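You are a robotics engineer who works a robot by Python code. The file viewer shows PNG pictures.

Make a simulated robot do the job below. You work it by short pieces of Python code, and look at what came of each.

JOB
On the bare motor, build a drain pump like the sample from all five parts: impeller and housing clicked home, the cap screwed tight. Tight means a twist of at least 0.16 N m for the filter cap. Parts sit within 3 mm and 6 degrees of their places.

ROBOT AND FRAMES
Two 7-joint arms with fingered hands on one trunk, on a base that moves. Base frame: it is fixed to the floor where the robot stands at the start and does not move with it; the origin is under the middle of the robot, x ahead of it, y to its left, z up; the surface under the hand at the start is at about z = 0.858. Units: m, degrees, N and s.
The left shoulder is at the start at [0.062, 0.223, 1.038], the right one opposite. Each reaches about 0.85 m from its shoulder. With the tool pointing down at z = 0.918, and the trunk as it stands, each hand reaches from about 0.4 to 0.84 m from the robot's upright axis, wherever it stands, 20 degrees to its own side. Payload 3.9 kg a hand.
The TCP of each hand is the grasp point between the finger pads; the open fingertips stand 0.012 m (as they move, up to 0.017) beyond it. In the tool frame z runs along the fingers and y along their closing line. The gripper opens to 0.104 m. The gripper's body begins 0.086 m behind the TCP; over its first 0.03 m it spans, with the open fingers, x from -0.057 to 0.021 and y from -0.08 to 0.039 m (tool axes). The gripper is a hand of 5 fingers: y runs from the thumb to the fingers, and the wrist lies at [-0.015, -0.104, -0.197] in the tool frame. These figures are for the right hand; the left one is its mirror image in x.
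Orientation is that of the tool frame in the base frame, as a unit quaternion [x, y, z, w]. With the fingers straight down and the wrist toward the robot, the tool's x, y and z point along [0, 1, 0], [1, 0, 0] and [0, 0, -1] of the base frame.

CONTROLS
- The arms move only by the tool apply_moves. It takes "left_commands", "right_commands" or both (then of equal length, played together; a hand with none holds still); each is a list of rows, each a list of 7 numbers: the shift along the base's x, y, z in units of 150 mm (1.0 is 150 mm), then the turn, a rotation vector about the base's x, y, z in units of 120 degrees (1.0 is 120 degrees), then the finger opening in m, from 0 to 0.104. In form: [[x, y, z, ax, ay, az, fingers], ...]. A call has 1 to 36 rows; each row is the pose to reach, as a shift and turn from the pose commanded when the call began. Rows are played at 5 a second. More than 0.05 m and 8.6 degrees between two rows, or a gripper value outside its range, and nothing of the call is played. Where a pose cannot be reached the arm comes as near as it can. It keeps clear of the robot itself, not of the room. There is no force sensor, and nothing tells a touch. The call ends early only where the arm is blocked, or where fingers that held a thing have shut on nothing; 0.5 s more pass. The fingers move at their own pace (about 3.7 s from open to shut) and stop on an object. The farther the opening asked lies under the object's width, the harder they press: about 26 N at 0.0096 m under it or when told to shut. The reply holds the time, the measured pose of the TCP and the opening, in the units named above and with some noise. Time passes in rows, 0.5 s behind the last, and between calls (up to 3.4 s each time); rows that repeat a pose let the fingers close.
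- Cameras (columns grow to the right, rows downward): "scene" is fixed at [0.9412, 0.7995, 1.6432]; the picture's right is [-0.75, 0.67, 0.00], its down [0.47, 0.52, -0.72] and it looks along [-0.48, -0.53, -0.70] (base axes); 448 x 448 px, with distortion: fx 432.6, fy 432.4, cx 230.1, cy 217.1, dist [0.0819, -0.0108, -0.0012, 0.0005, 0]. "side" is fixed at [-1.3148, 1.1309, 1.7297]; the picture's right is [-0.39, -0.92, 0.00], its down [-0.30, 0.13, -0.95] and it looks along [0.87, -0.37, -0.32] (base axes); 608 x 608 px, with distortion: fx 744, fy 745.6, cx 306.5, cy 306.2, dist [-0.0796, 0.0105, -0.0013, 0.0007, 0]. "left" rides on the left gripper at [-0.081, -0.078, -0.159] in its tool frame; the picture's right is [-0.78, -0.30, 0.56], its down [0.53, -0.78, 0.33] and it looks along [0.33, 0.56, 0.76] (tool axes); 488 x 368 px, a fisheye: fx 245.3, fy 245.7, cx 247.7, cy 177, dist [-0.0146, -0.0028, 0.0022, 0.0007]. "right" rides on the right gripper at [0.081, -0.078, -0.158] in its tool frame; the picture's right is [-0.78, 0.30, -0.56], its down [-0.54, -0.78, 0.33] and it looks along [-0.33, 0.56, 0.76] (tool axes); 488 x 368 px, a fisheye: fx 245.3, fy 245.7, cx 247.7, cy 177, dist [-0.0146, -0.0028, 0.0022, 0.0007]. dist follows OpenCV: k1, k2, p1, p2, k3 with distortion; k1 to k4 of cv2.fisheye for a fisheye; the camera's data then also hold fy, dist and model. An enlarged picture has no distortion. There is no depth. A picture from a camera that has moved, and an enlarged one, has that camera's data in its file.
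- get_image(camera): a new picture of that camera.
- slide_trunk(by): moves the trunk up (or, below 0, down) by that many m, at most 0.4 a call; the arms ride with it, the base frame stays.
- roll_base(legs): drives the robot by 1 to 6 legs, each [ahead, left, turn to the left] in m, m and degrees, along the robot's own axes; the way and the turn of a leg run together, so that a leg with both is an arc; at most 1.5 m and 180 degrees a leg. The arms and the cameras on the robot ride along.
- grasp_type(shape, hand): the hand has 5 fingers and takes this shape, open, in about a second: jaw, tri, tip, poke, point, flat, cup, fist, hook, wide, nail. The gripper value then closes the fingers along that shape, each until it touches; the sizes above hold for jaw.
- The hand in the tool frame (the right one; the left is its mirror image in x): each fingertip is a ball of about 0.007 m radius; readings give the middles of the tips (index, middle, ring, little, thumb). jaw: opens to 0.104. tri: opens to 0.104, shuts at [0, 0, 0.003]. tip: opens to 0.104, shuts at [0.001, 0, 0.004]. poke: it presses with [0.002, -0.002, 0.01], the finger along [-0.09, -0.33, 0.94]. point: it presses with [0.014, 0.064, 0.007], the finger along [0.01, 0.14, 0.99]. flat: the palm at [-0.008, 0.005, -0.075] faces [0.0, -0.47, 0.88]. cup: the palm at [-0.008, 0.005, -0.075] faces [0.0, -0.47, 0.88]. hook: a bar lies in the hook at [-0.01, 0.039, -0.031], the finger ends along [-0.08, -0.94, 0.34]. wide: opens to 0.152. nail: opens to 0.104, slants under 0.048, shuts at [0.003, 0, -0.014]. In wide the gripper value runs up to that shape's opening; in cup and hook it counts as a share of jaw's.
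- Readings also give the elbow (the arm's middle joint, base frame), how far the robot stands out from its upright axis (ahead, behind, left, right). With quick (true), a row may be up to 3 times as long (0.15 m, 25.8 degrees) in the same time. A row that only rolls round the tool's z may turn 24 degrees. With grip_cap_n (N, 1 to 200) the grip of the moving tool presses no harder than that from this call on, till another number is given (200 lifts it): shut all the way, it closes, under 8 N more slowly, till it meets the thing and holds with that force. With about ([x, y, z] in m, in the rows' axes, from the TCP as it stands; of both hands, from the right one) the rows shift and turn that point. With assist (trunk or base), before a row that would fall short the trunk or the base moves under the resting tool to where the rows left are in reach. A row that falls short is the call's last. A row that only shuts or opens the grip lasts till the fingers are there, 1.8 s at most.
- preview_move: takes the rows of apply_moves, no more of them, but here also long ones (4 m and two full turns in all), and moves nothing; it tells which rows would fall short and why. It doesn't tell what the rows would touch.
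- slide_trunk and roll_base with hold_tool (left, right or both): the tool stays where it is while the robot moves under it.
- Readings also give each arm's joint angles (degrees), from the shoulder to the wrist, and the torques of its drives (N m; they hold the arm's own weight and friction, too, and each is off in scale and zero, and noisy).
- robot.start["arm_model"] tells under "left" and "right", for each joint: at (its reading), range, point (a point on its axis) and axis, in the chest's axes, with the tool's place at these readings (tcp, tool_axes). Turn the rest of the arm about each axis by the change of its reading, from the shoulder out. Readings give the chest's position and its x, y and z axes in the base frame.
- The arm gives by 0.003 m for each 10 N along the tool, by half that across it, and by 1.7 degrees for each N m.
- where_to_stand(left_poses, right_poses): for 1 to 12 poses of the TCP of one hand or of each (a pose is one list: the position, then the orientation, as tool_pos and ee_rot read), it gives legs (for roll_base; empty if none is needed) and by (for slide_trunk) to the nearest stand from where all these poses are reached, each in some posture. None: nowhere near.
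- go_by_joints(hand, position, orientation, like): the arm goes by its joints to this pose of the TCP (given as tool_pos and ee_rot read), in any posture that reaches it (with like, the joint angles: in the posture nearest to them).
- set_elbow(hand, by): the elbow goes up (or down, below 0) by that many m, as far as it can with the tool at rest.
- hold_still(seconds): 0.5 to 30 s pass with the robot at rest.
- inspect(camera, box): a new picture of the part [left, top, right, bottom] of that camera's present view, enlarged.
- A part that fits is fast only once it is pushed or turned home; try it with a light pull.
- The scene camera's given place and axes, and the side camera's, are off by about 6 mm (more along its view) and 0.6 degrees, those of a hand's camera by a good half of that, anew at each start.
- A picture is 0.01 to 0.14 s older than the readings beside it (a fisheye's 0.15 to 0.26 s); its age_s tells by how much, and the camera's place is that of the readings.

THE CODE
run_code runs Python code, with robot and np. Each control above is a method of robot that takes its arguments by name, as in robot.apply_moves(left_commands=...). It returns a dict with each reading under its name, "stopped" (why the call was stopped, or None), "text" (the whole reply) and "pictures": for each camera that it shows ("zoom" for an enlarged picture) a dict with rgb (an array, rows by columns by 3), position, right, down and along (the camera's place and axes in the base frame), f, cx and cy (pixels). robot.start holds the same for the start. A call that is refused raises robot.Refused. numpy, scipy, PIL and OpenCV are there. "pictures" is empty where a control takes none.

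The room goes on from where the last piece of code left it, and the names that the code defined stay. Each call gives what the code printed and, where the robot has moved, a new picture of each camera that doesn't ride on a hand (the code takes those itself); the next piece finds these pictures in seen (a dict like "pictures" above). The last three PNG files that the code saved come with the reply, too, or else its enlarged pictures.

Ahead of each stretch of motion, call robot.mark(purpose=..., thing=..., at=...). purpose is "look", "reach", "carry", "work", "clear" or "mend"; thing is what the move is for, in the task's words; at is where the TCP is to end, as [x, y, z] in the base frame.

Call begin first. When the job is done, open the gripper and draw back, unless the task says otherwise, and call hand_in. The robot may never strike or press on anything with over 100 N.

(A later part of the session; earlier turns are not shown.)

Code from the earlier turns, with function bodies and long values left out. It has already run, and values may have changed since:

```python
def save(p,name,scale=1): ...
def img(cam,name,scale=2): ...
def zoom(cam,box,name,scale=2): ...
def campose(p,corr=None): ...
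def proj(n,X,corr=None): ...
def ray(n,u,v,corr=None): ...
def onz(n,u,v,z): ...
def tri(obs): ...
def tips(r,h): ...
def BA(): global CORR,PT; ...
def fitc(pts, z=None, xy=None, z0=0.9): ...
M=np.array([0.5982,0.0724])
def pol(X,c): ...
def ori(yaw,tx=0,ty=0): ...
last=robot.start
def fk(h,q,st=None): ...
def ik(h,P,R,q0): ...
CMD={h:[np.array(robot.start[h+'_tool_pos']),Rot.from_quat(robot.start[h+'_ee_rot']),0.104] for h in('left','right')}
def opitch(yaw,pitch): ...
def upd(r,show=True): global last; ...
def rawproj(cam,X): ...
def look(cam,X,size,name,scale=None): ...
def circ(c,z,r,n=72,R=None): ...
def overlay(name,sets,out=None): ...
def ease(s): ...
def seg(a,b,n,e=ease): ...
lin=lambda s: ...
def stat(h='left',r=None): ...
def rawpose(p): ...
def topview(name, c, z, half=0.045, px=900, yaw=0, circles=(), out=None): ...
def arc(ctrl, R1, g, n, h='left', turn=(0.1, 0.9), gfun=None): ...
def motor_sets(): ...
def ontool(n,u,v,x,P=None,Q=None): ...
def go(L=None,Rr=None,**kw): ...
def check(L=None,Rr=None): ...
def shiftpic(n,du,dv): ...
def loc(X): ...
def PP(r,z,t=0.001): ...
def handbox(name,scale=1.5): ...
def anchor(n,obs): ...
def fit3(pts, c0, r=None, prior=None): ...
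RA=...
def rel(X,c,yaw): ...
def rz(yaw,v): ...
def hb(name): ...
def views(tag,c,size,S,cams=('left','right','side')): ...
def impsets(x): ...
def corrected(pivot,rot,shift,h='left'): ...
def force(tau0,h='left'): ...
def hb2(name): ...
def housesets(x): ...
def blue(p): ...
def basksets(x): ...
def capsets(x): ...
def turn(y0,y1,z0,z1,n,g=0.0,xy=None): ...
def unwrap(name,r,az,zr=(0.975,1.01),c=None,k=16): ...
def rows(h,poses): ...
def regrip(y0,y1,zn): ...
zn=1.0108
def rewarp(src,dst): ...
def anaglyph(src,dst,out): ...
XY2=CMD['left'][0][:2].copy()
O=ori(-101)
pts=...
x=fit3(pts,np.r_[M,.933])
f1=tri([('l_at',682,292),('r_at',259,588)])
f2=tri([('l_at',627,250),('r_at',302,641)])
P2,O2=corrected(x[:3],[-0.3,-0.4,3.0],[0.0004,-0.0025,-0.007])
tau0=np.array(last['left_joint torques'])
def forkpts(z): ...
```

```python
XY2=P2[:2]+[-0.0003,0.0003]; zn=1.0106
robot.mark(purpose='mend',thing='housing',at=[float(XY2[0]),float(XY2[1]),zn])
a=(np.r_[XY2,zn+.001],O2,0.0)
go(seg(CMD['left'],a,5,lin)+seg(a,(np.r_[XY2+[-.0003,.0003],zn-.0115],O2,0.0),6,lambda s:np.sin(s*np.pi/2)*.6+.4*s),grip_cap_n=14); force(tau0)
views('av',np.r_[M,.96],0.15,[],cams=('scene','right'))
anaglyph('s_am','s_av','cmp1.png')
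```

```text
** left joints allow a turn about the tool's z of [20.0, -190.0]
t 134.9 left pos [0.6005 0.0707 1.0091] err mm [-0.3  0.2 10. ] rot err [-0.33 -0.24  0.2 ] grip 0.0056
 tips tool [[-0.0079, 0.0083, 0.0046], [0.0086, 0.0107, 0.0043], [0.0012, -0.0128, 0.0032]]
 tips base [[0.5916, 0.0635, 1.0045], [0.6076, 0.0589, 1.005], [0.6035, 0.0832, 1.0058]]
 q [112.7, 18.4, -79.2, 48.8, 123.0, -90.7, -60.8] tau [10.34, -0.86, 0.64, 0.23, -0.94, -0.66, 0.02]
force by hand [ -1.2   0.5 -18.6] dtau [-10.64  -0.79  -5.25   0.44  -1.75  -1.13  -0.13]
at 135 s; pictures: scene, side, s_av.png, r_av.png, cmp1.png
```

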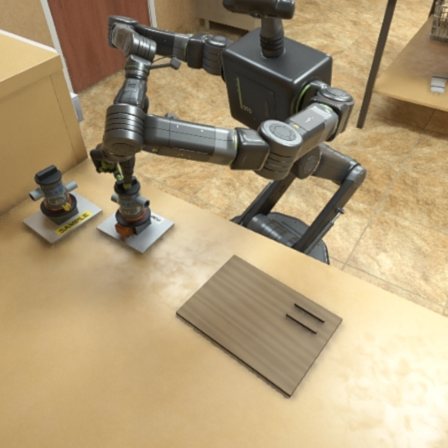

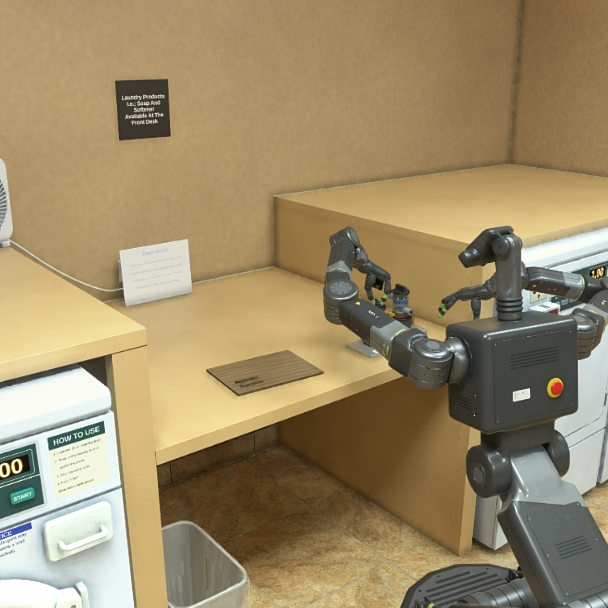

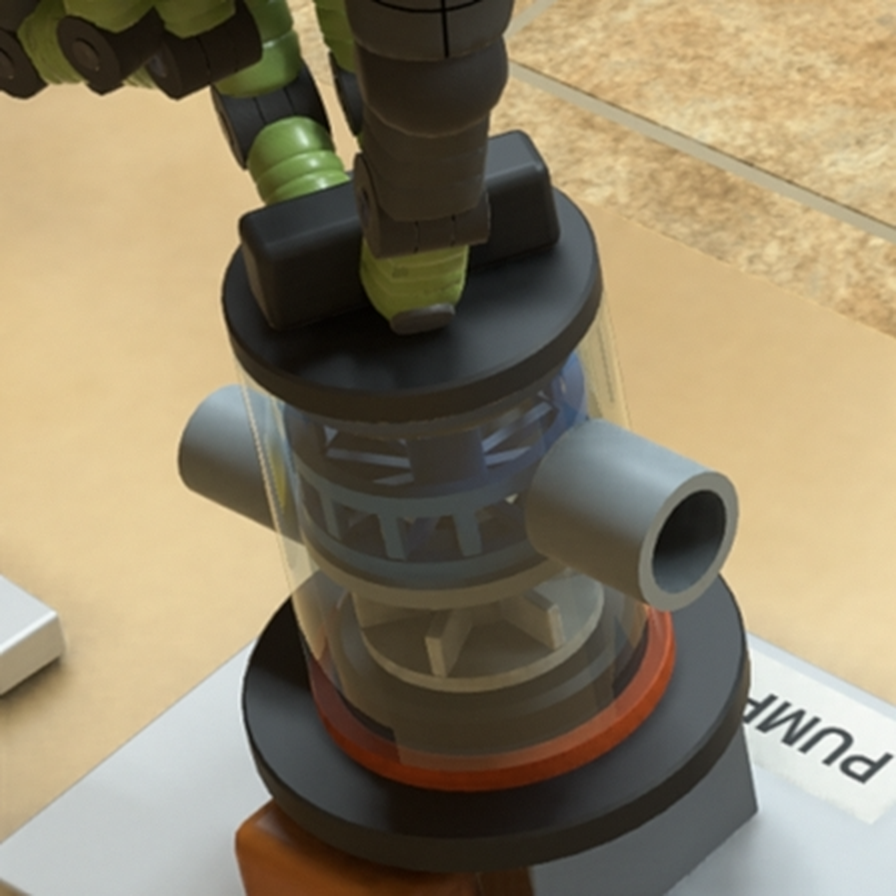

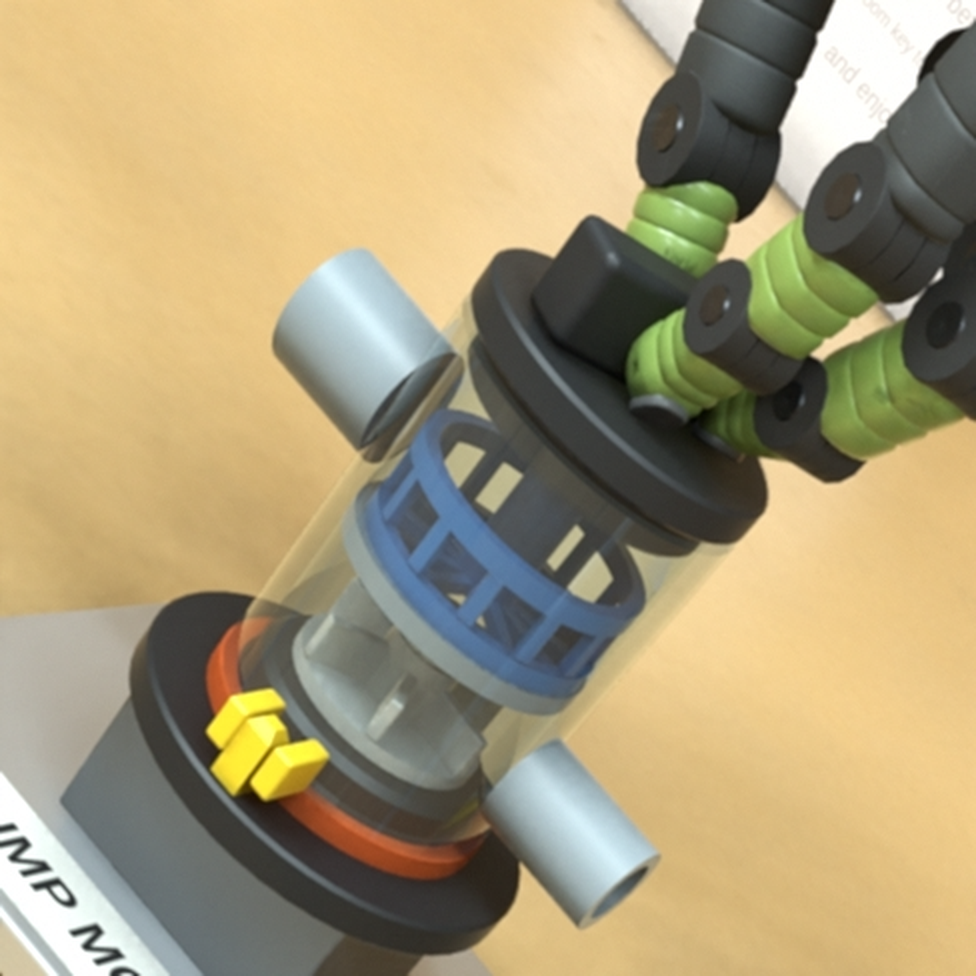

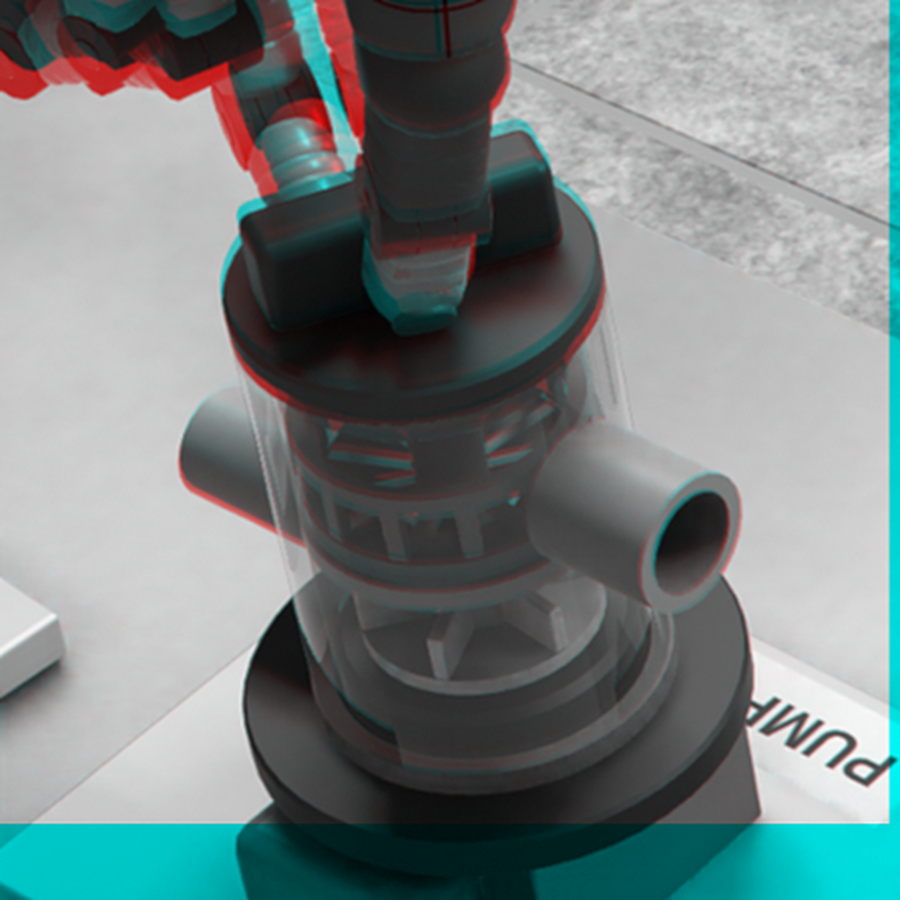

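```python
robot.mark(purpose='work',thing='housing',at=[float(XY2[0]),float(XY2[1]),zn+.002])
go(seg(CMD['left'],(np.r_[XY2+[-.0002,-.0003],zn+.003],O2,0.0),5),grip_cap_n=6); force(tau0)
views('aw',np.r_[M,.96],0.15,[],cams=('scene','right'))
anaglyph('s_av','s_aw','cmp1.png')
```

```text
** left joints allow a turn about the tool's z of [20.0, -190.0]
t 136.2 left pos [0.6002 0.0715 1.0147] err mm [-0.7  1.6  1.1] rot err [ 0.03 -0.03  0.09] grip 0.0067
 tips tool [[-0.0087, 0.0083, 0.0038], [0.0087, 0.0097, 0.0045], [0.0019, -0.0134, 0.003]]
 tips base [[0.5905, 0.0645, 1.0109], [0.6075, 0.0607, 1.0103], [0.6039, 0.0845, 1.0117]]
 q [113.3, 17.9, -78.9, 48.1, 122.7, -91.8, -60.5] tau [21.38, -0.15, 6.07, -0.22, 0.84, 0.54, 0.18]
force by hand [ 0.1 -0.1  0.6] dtau [ 0.4  -0.08  0.18 -0.01  0.03  0.07  0.03]
at 136 s; pictures: scene, side, s_aw.png, r_aw.png, cmp1.png
```

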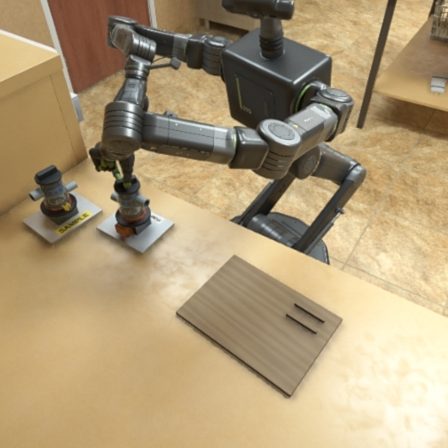

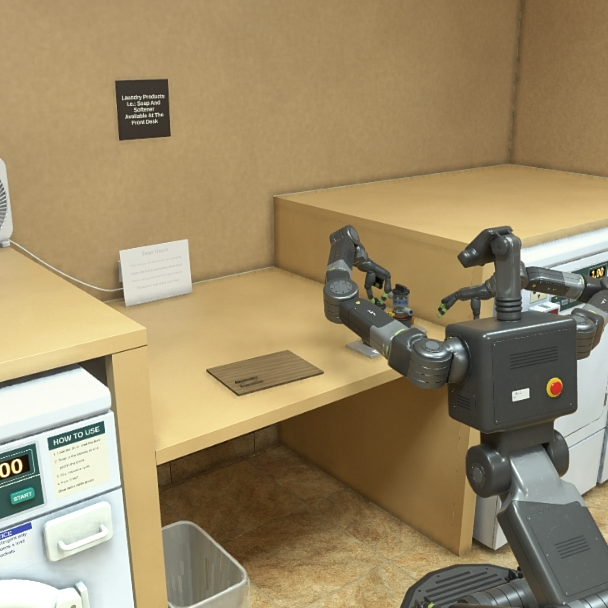

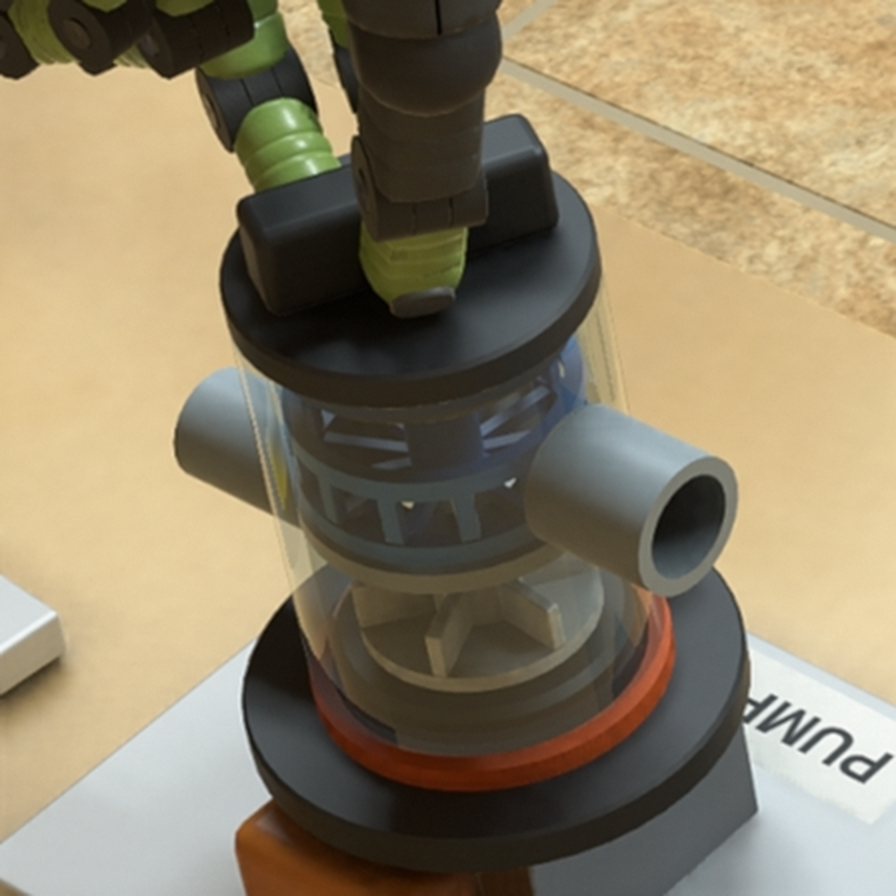

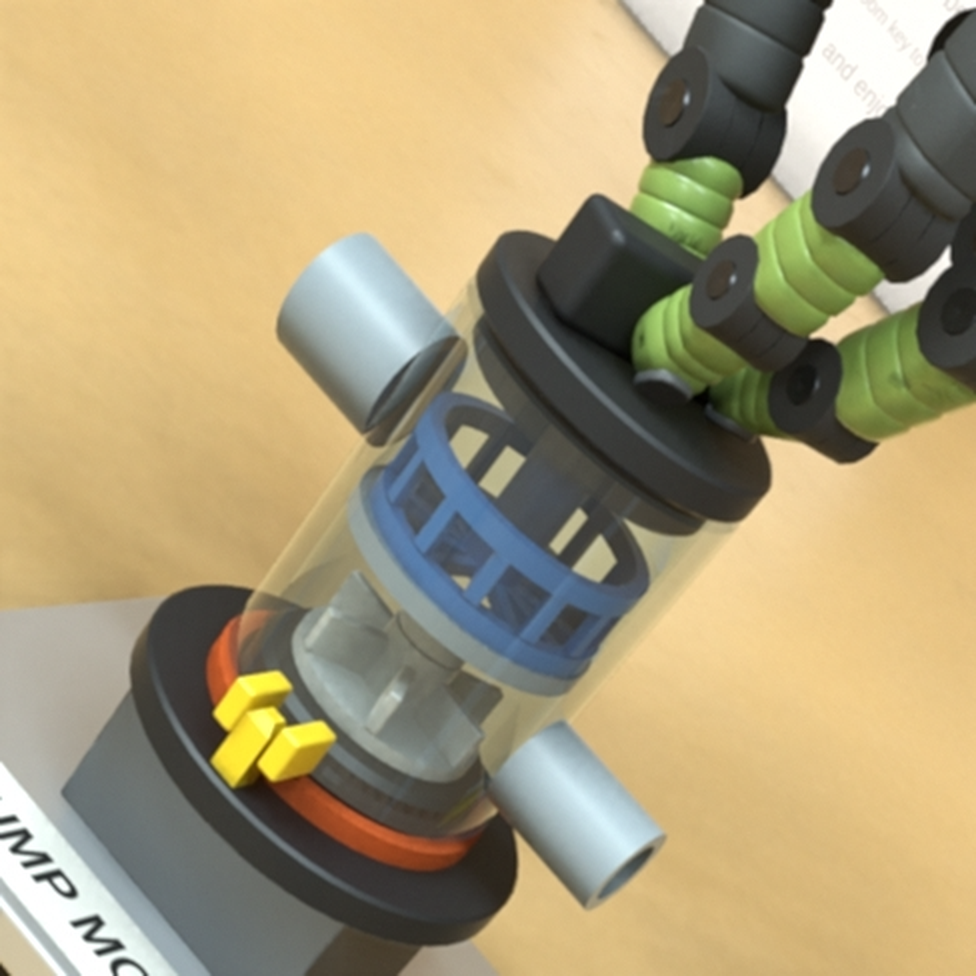

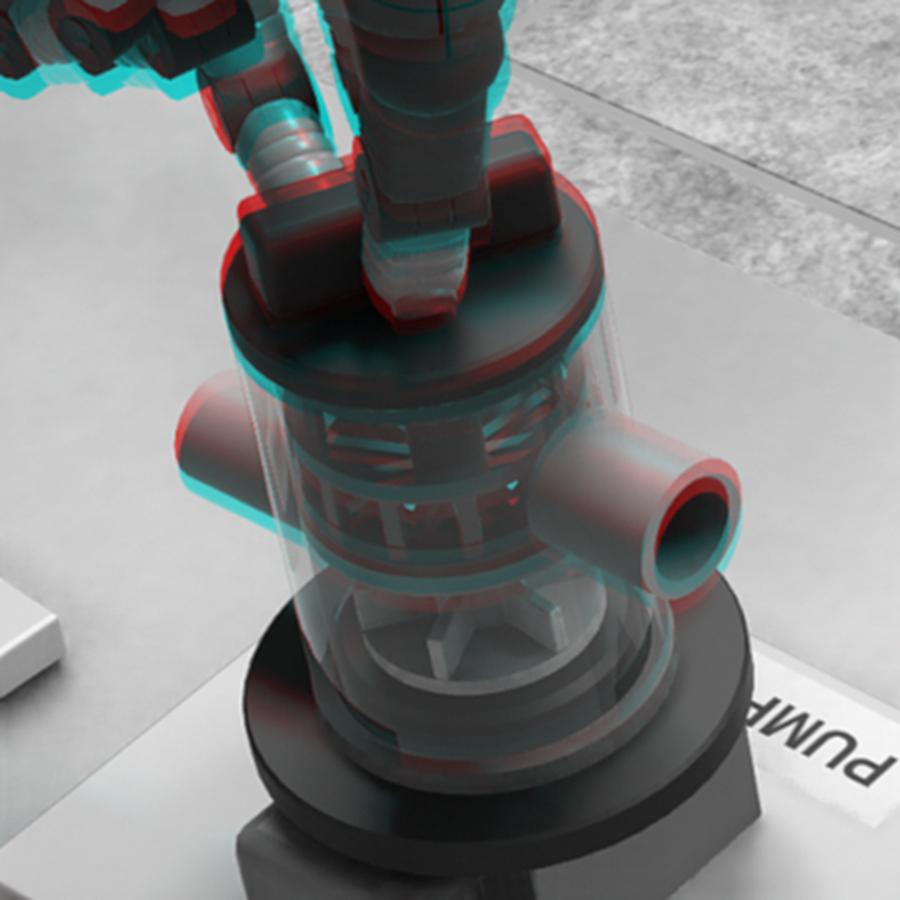

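```python
robot.mark(purpose='mend',thing='housing',at=P2.tolist())
a=(np.r_[P2[:2]+[0,-.0005],zn+.052],O2,0.0)
L=seg(CMD['left'],a,7)+seg(a,(P2+[-.0003,0,0],O2,0.0),7); check(L)
go(L,grip_cap_n=12)
tau0=np.array(last['left_joint torques'])
views('ax',np.r_[M,.96],0.15,housesets(np.r_[M,.927,0,0])[:2]+[circ(M,.9098,.0418),forkpts(.927)],cams=('scene','right','left'))
```

```text
** left joints allow a turn about the tool's z of [20.0, -190.0]
t 139.3 left pos [0.6002 0.0715 1.0238] err mm [-0.9  1.6  1. ] rot err [ 0.03 -0.03  0.09] grip 0.0064
 tips tool [[-0.0087, 0.0083, 0.0038], [0.0087, 0.0097, 0.0045], [0.0019, -0.0134, 0.003]]
 tips base [[0.5905, 0.0645, 1.02], [0.6075, 0.0607, 1.0194], [0.6039, 0.0845, 1.0208]]
 q [114.2, 17.2, -78.6, 46.7, 122.9, -92.8, -60.5] tau [20.78, -0.09, 5.96, -0.42, 0.8, 0.5, 0.12]
at 139 s; pictures: scene, side, s_ax.png, r_ax.png, l_ax.png
```

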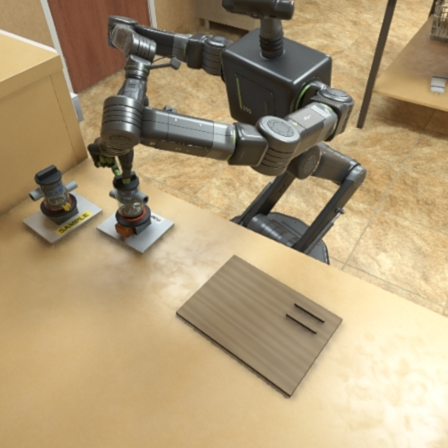

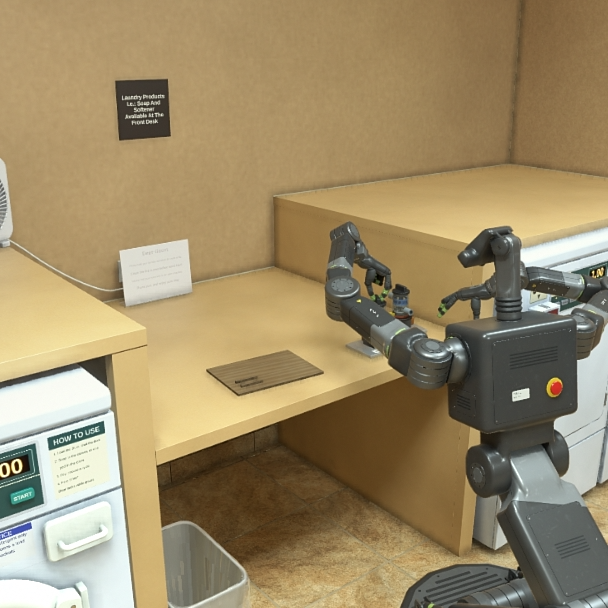

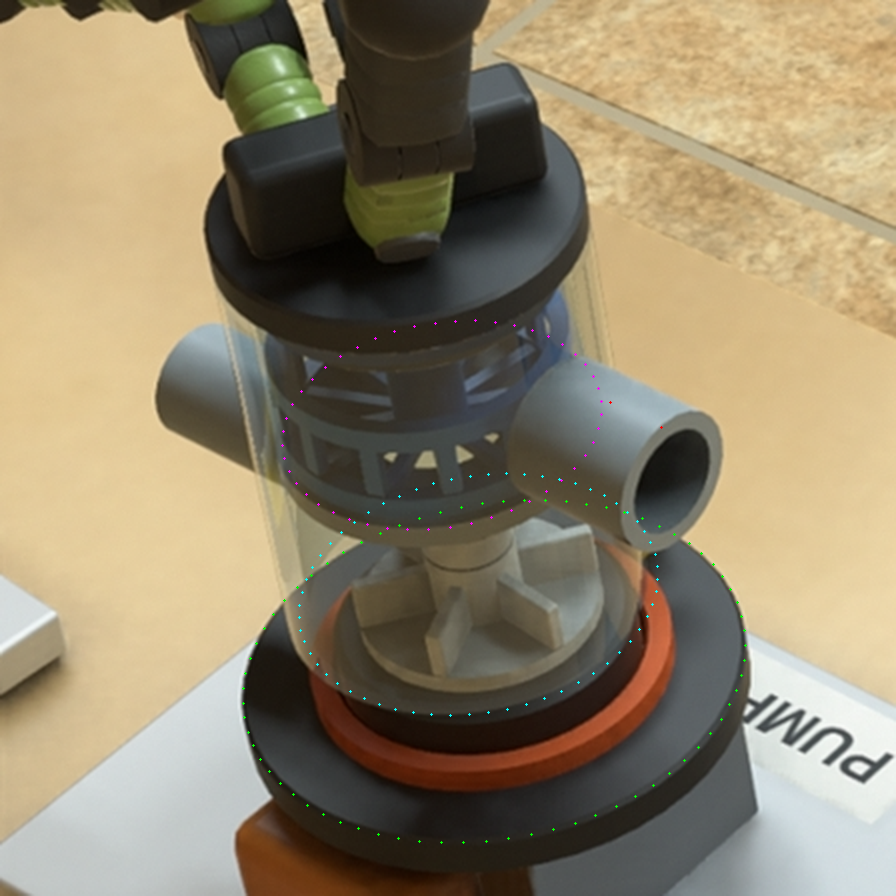

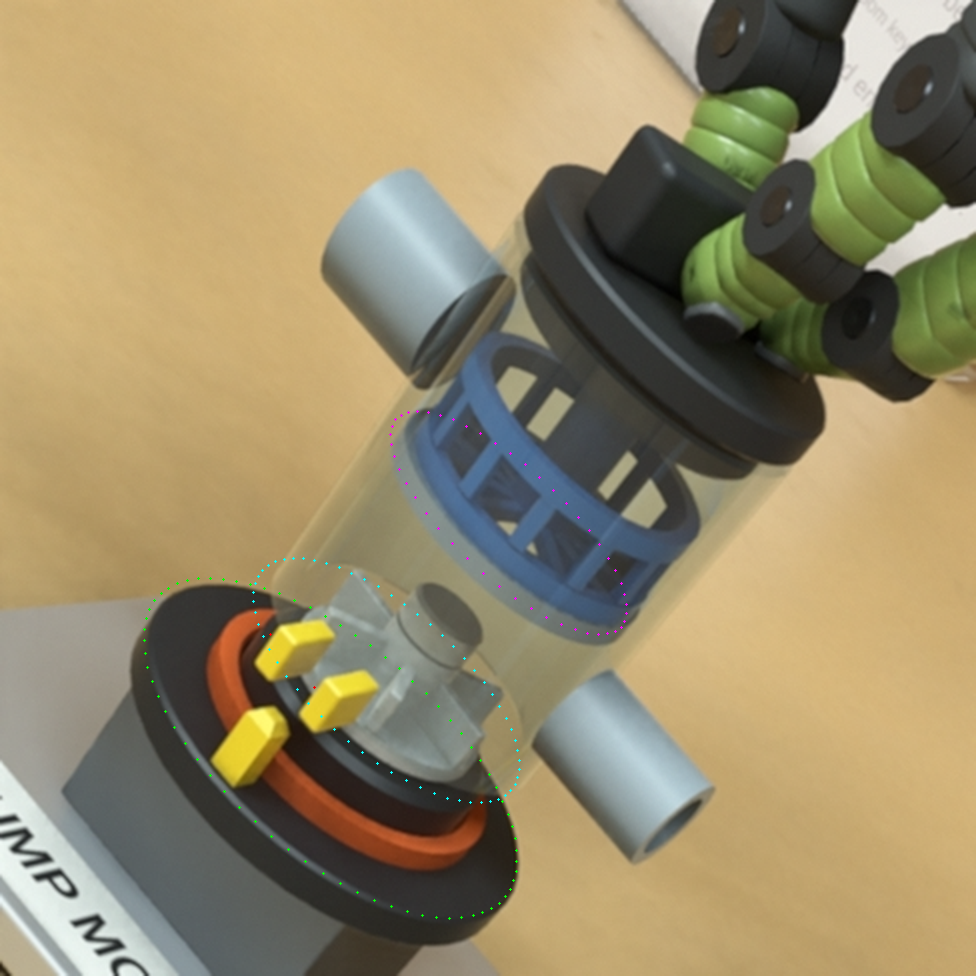

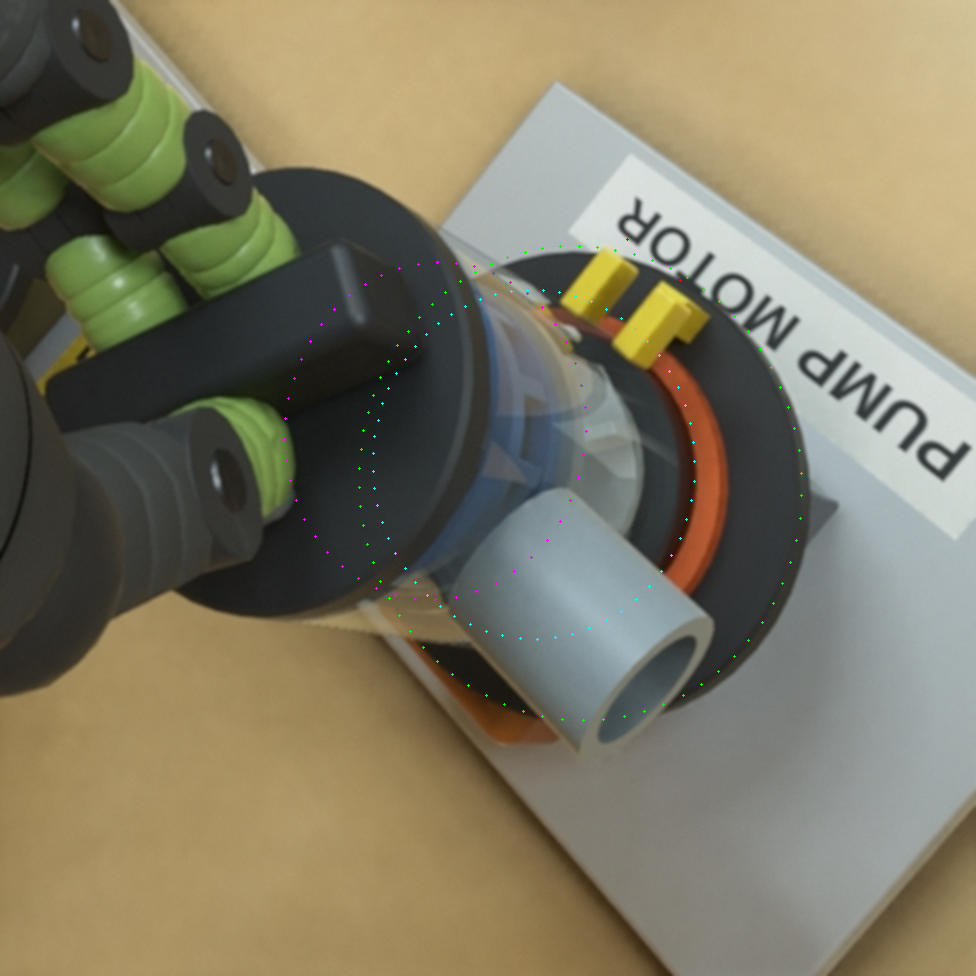

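```python
anchor('r_ax',[(RA['blockL'],62,791),(RA['lugL'],211,763),(RA['lugR'],235,787),(RA['lugT'],273,706)])
anchor('l_ax',[(PT['Ptr'],568,233),(PT['Pbr'],630,154),(PT['Ptl'],957,539)])
pts=[('s_ax',[(450,716),(643,590),(340,692),(580,677),(285,615)],.0295,0),('s_ax',[(205,230),(370,323),(586,185),(510,279),(270,305)],.0297,.0826),('s_ax',[(420,546),(340,531),(510,526)],.0256,.0338),
('r_ax',[(271,582),(500,796)],.0295,0),('r_ax',[(394,456),(595,642),(490,580)],.0256,.0338),('r_ax',[(565,164),(826,415)],.0297,.0826),('r_ax',[(524,218),(783,464)],.0297,.0771),
('l_ax',[(303,167),(475,420)],.0297,.0826),('l_ax',[(270,617),(490,430)],.0297,.0771),('l_ax',[(678,470)],.0295,0)]
x=fit3(pts,np.r_[M,.928])
f1=tri([('l_ax',669,289),('r_ax',282,628)]); f2=tri([('l_ax',614,254),('r_ax',326,681)])
print(pol(f1,x[:2]),pol(f2,x[:2]),pol((f1+f2)/2,x[:2]),pol((f1+f2)/2,M))
print('spout',pol(tri([('s_ax',673,482),('l_ax',647,689)]),x[:2]))
```

```text
r_ax shift [2.4 6.8] [[0.4, -1.5], [0.8, 0.9], [-0.4, -0.3], [-0.7, 0.9]]
l_ax shift [0.5 5.6] [[0.1, 0.6], [-0.3, -0.3], [0.2, -0.3]]
centre [0.6014 0.0738 0.9293] off M mm [3.21 1.35] tilt rotvec deg [ 0.2 -1.8] res [  0.6  -1.4  -1.7   0.4  -1.3  -3.9   1.3   0.3  -6.4   0.2   2.7   0.1   1.6   0.5  -0.2  -2.5  -1.5  -9.5  -5.7  -2.6  -3.5   0.2  -0.4   2.3
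 -11.2  -0.6  -2.6]
(np.float64(187.1), np.float64(0.0434), np.float64(0.9388)) (np.float64(202.1), np.float64(0.0425), np.float64(0.9383)) (np.float64(194.5), np.float64(0.0426), np.float64(0.9386)) (np.float64(193.8), np.float64(0.0392), np.float64(0.9386))
spout (np.float64(107.4), np.float64(0.0515), np.float64(0.9782))
at 139 s; pictures: none, as the robot has not moved
```

```python
P2,O2=corrected(x[:3],[-0.1,1.5,-0.4],[-0.0025,-0.0004,-0.002])
a=(P2,O2,0.0); print(P2)
go(seg(CMD['left'],a,3)+seg(a,(P2+[0,0,-0.0125],O2,0.0),8,lambda s:np.sin(s*np.pi/2)*.6+.4*s)); force(tau0)
views('ay',np.r_[M,.96],0.15,[],cams=('scene','right'))
anaglyph('s_av','s_ay','cmp1.png')
```

```text
[0.601  0.0697 1.0208]
** left joints allow a turn about the tool's z of [20.0, -190.0]
t 141.7 left pos [0.6012 0.0712 1.0103] err mm [0.2 1.5 2. ] rot err [-0.12 -0.14  0.25] grip 0.0065
 tips tool [[-0.0086, 0.0086, 0.0035], [0.0087, 0.0097, 0.0045], [0.0019, -0.0134, 0.003]]
 tips base [[0.5914, 0.0639, 1.007], [0.6084, 0.0603, 1.0058], [0.6049, 0.0842, 1.0071]]
 q [112.7, 17.0, -78.3, 46.0, 122.8, -93.1, -61.1] tau [18.46, -0.86, 4.75, -0.43, 0.21, 0.36, 0.02]
force by hand [ 0.5 -0.  -4.7] dtau [-2.32 -0.77 -1.21 -0.01 -0.59 -0.14 -0.1 ]
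at 142 s; pictures: scene, side, s_ay.png, r_ay.png, cmp1.png
```

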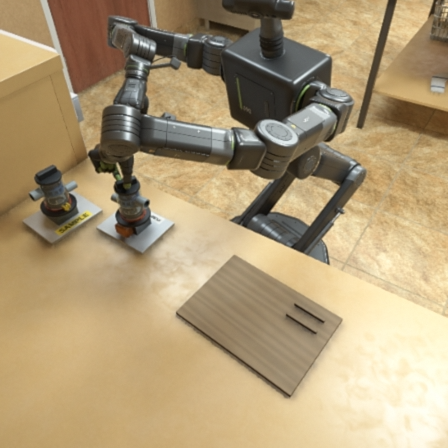

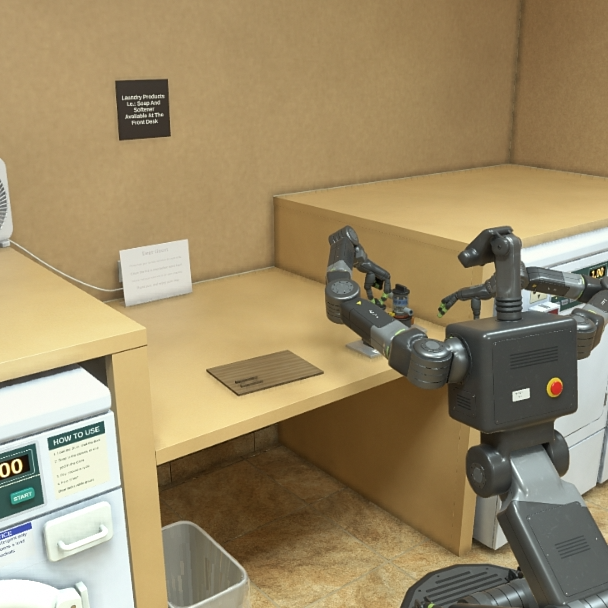

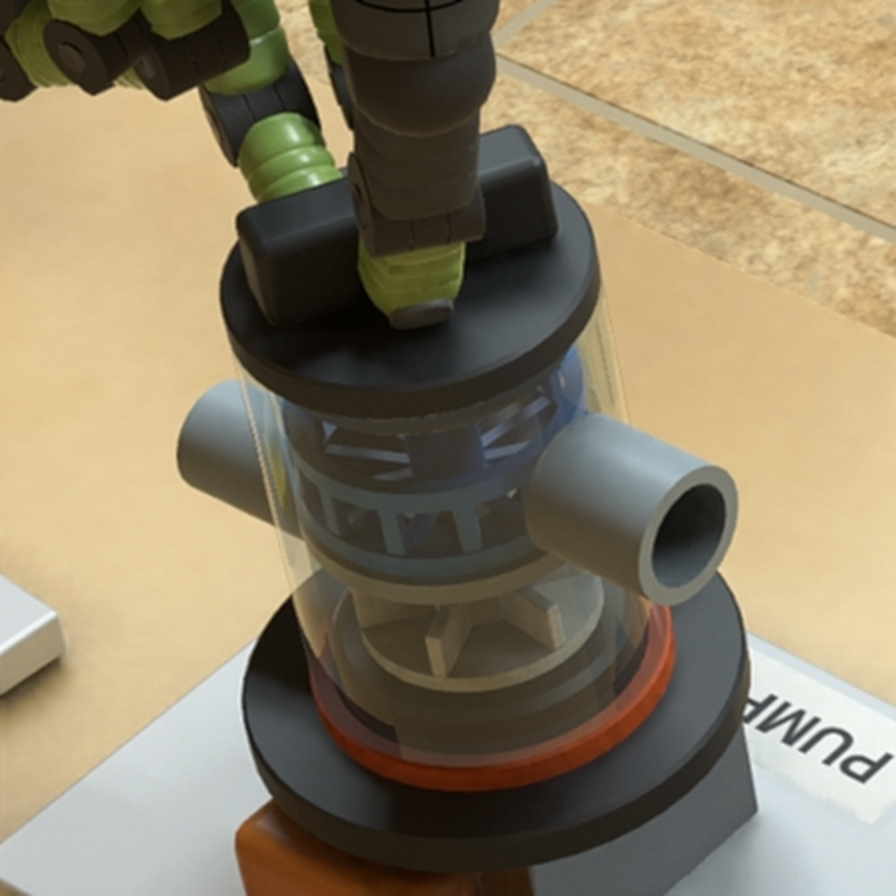

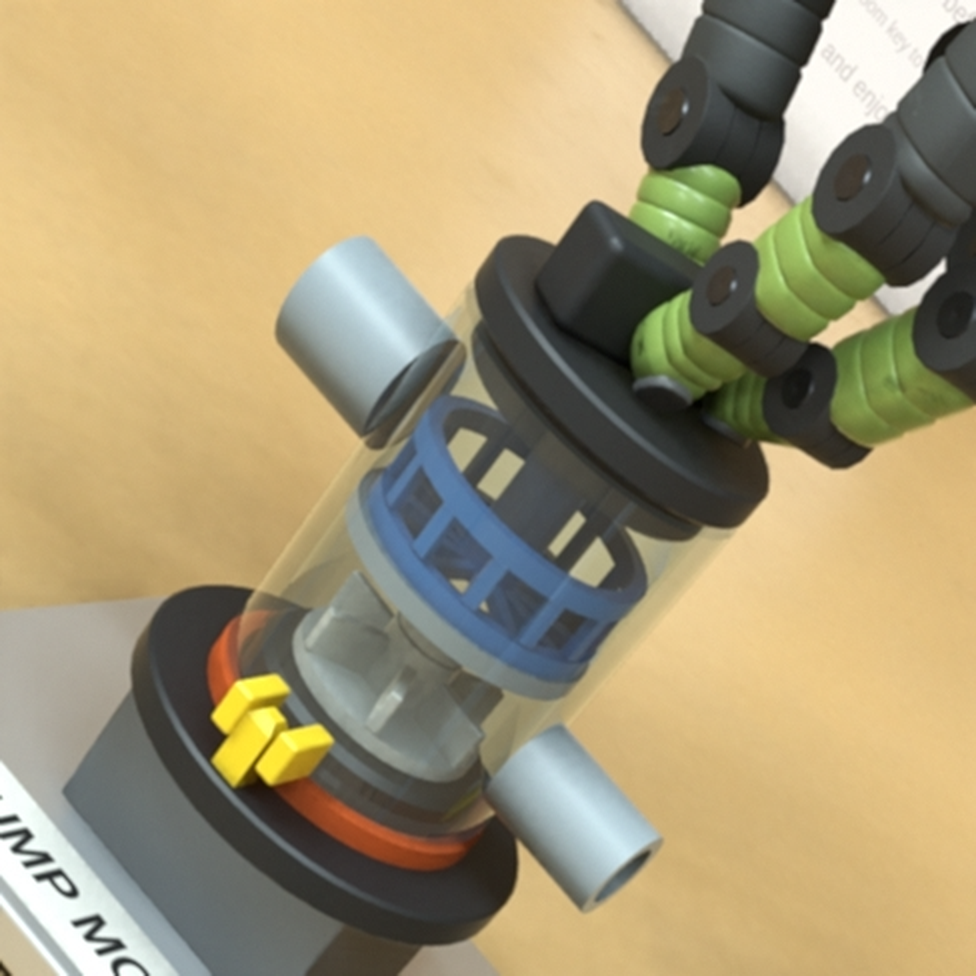

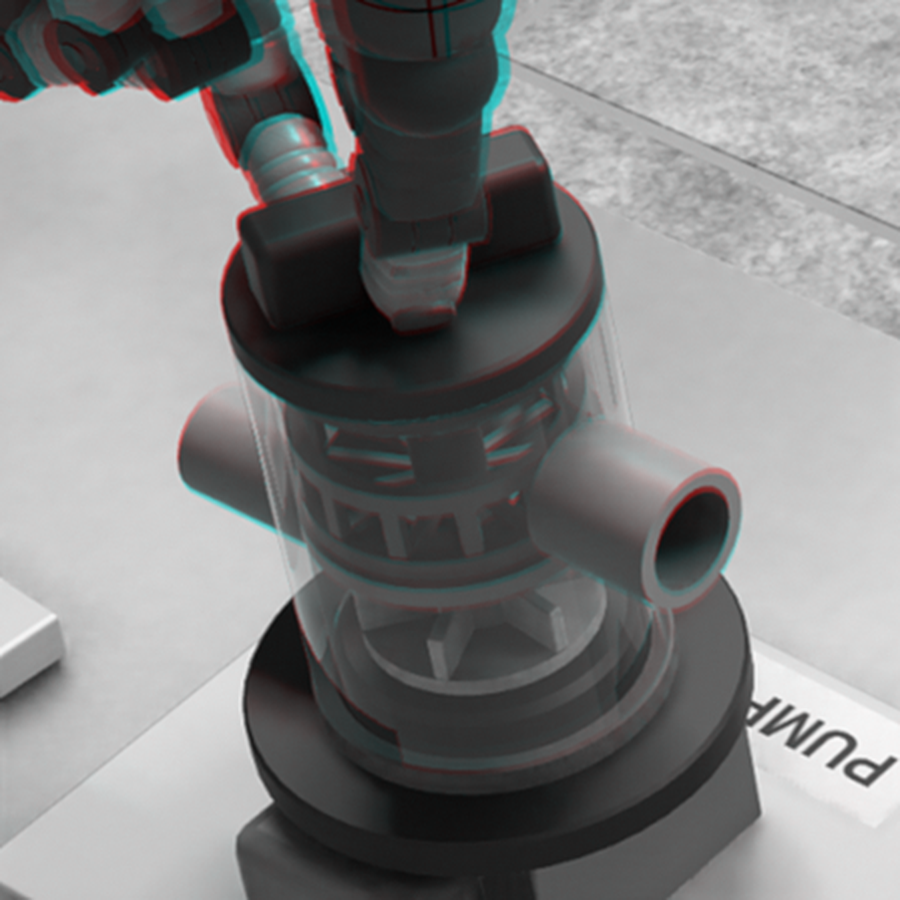

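```python
import inspect as _i
print(CMD['left'][0], CMD['left'][2])
print(last['text'])
views('az',np.r_[M,.96],0.15,[],cams=('scene','right','left'))
```

```text
[0.601  0.0697 1.0083] 0.0
clock: 141.7
left_tool_pos: [0.6012, 0.0712, 1.0103]
left_ee_rot: [0.997, -0.071, -0.008, 0.005]
left_grip_width: 0.0065
left_shape: tri
left_fingertips: [[-0.0086, 0.0086, 0.0035], [0.0087, 0.0097, 0.0045], [0.0255, -0.0042, -0.0663], [0.037, -0.0047, -0.0702], [0.0019, -0.0134, 0.003]]
left_joint angles: [112.7, 17.0, -78.3, 46.0, 122.8, -93.1, -61.1]
left_joint torques: [18.46, -0.86, 4.75, -0.43, 0.21, 0.36, 0.02]
left_elbow: [0.3719, 0.3013, 1.1101]
right_tool_pos: [0.4407, -0.1217, 0.9683]
right_ee_rot: [0.419, 0.898, 0.122, 0.053]
right_grip_width: 0.1037
right_shape: jaw
right_fingertips: [[0.0058, 0.058, 0.0025], [-0.0114, 0.0589, 0.0032], [-0.0282, 0.0586, 0.0002], [-0.0433, 0.0569, -0.0186], [0.0, -0.0596, 0.0019]]
right_joint angles: [108.2, 63.3, -76.8, 133.6, -103.2, 58.2, -141.9]
right_joint torques: [10.07, 0.45, 6.41, -3.83, -0.41, -0.91, -0.13]
right_elbow: [0.2234, -0.5068, 1.0636]
left joints allow a turn about the tool's z of: [20.0, -190.0]
trunk travel left (down, up): [-0.164, 0.227]
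robot x, y, heading: [0.0038, 0.0015, -0.1]
stands out: [0.688, 0.427, 0.371, 0.573]
chest position: [0.0244, -0.0008, 1.0461]
chest axes: [[0.9829, 0.0001, -0.1841], [0.0, 1.0, 0.0009], [0.1841, -0.0009, 0.9829]]
at 142 s; pictures: s_az.png, r_az.png, l_az.png
```

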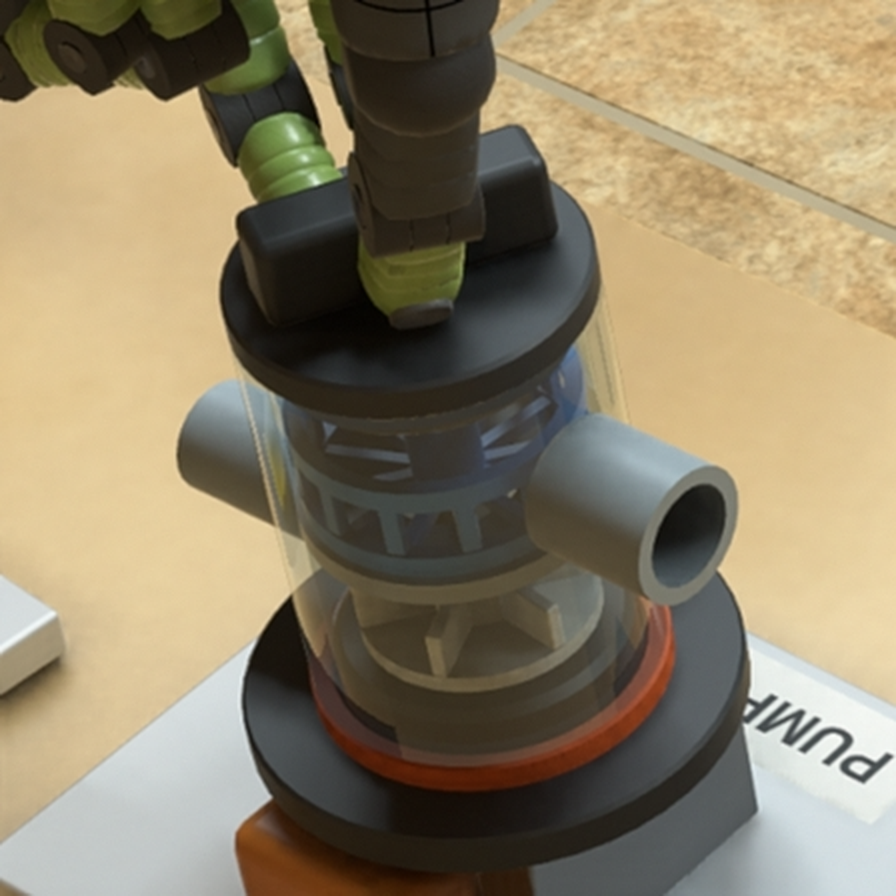

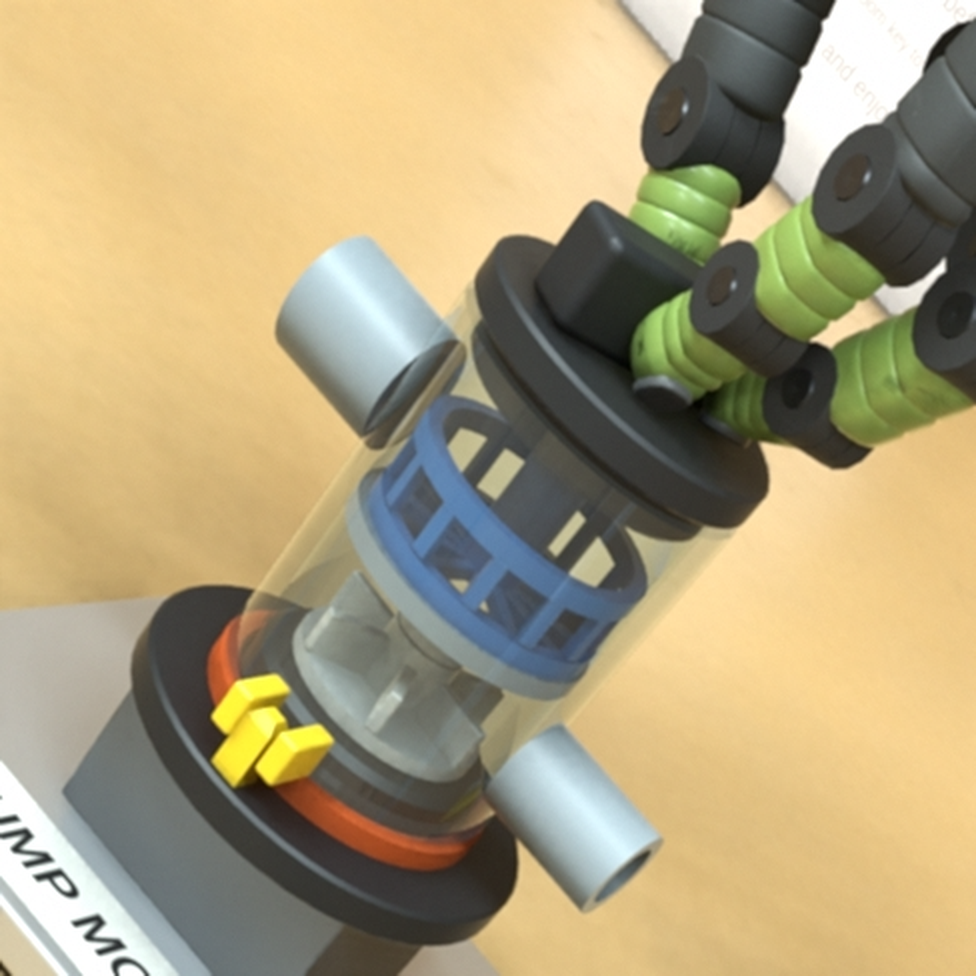

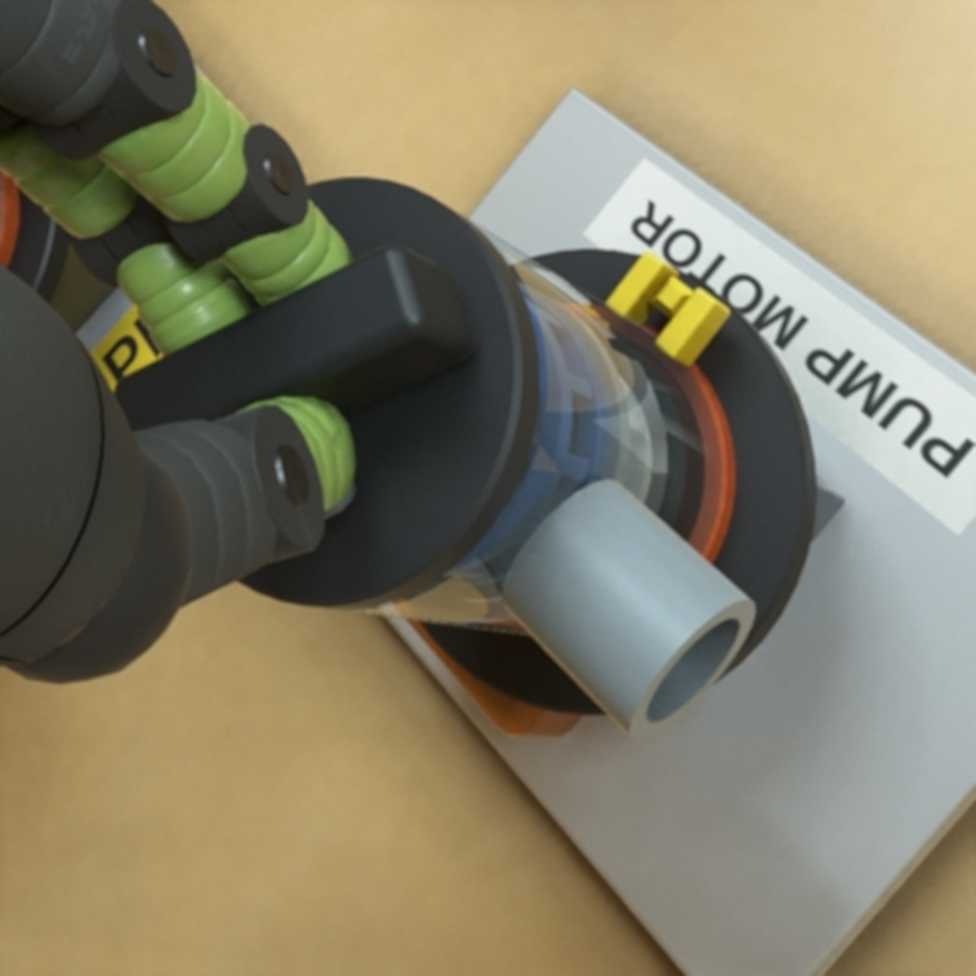

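```python
p0=CMD['left'][0].copy()
tgt=p0+[0,0,-0.011]
robot.mark(purpose='work',thing='housing',at=tgt.tolist())
L=seg((p0,O2,0.0),(tgt,O2,0.0),5)
go(L,grip_cap_n=14)
force(tau0)
views('ba',np.r_[M,.96],0.15,[],cams=('scene','right'))
anaglyph('s_az','s_ba','an.png')
```

```text
** left joints allow a turn about the tool's z of [20.0, -190.0]
t 142.8 left pos [0.6    0.0708 1.0078] err mm [-1.   1.1 10.5] rot err [-0.26 -0.59  0.49] grip 0.0057
 tips tool [[-0.0087, 0.0068, 0.0049], [0.0087, 0.0097, 0.0045], [0.0012, -0.0123, 0.0024]]
 tips base [[0.5904, 0.0652, 1.003], [0.6072, 0.0599, 1.0034], [0.6029, 0.0828, 1.0052]]
 q [112.2, 17.3, -78.0, 46.5, 122.5, -92.5, -61.2] tau [7.97, -2.43, -0.81, 0.29, -1.2, -0.51, -0.15]
force by hand [ -1.1  -1.6 -23.8] dtau [-12.81  -2.34  -6.77   0.71  -2.    -1.01  -0.27]
at 143 s; pictures: scene, side, s_ba.png, r_ba.png, an.png
```

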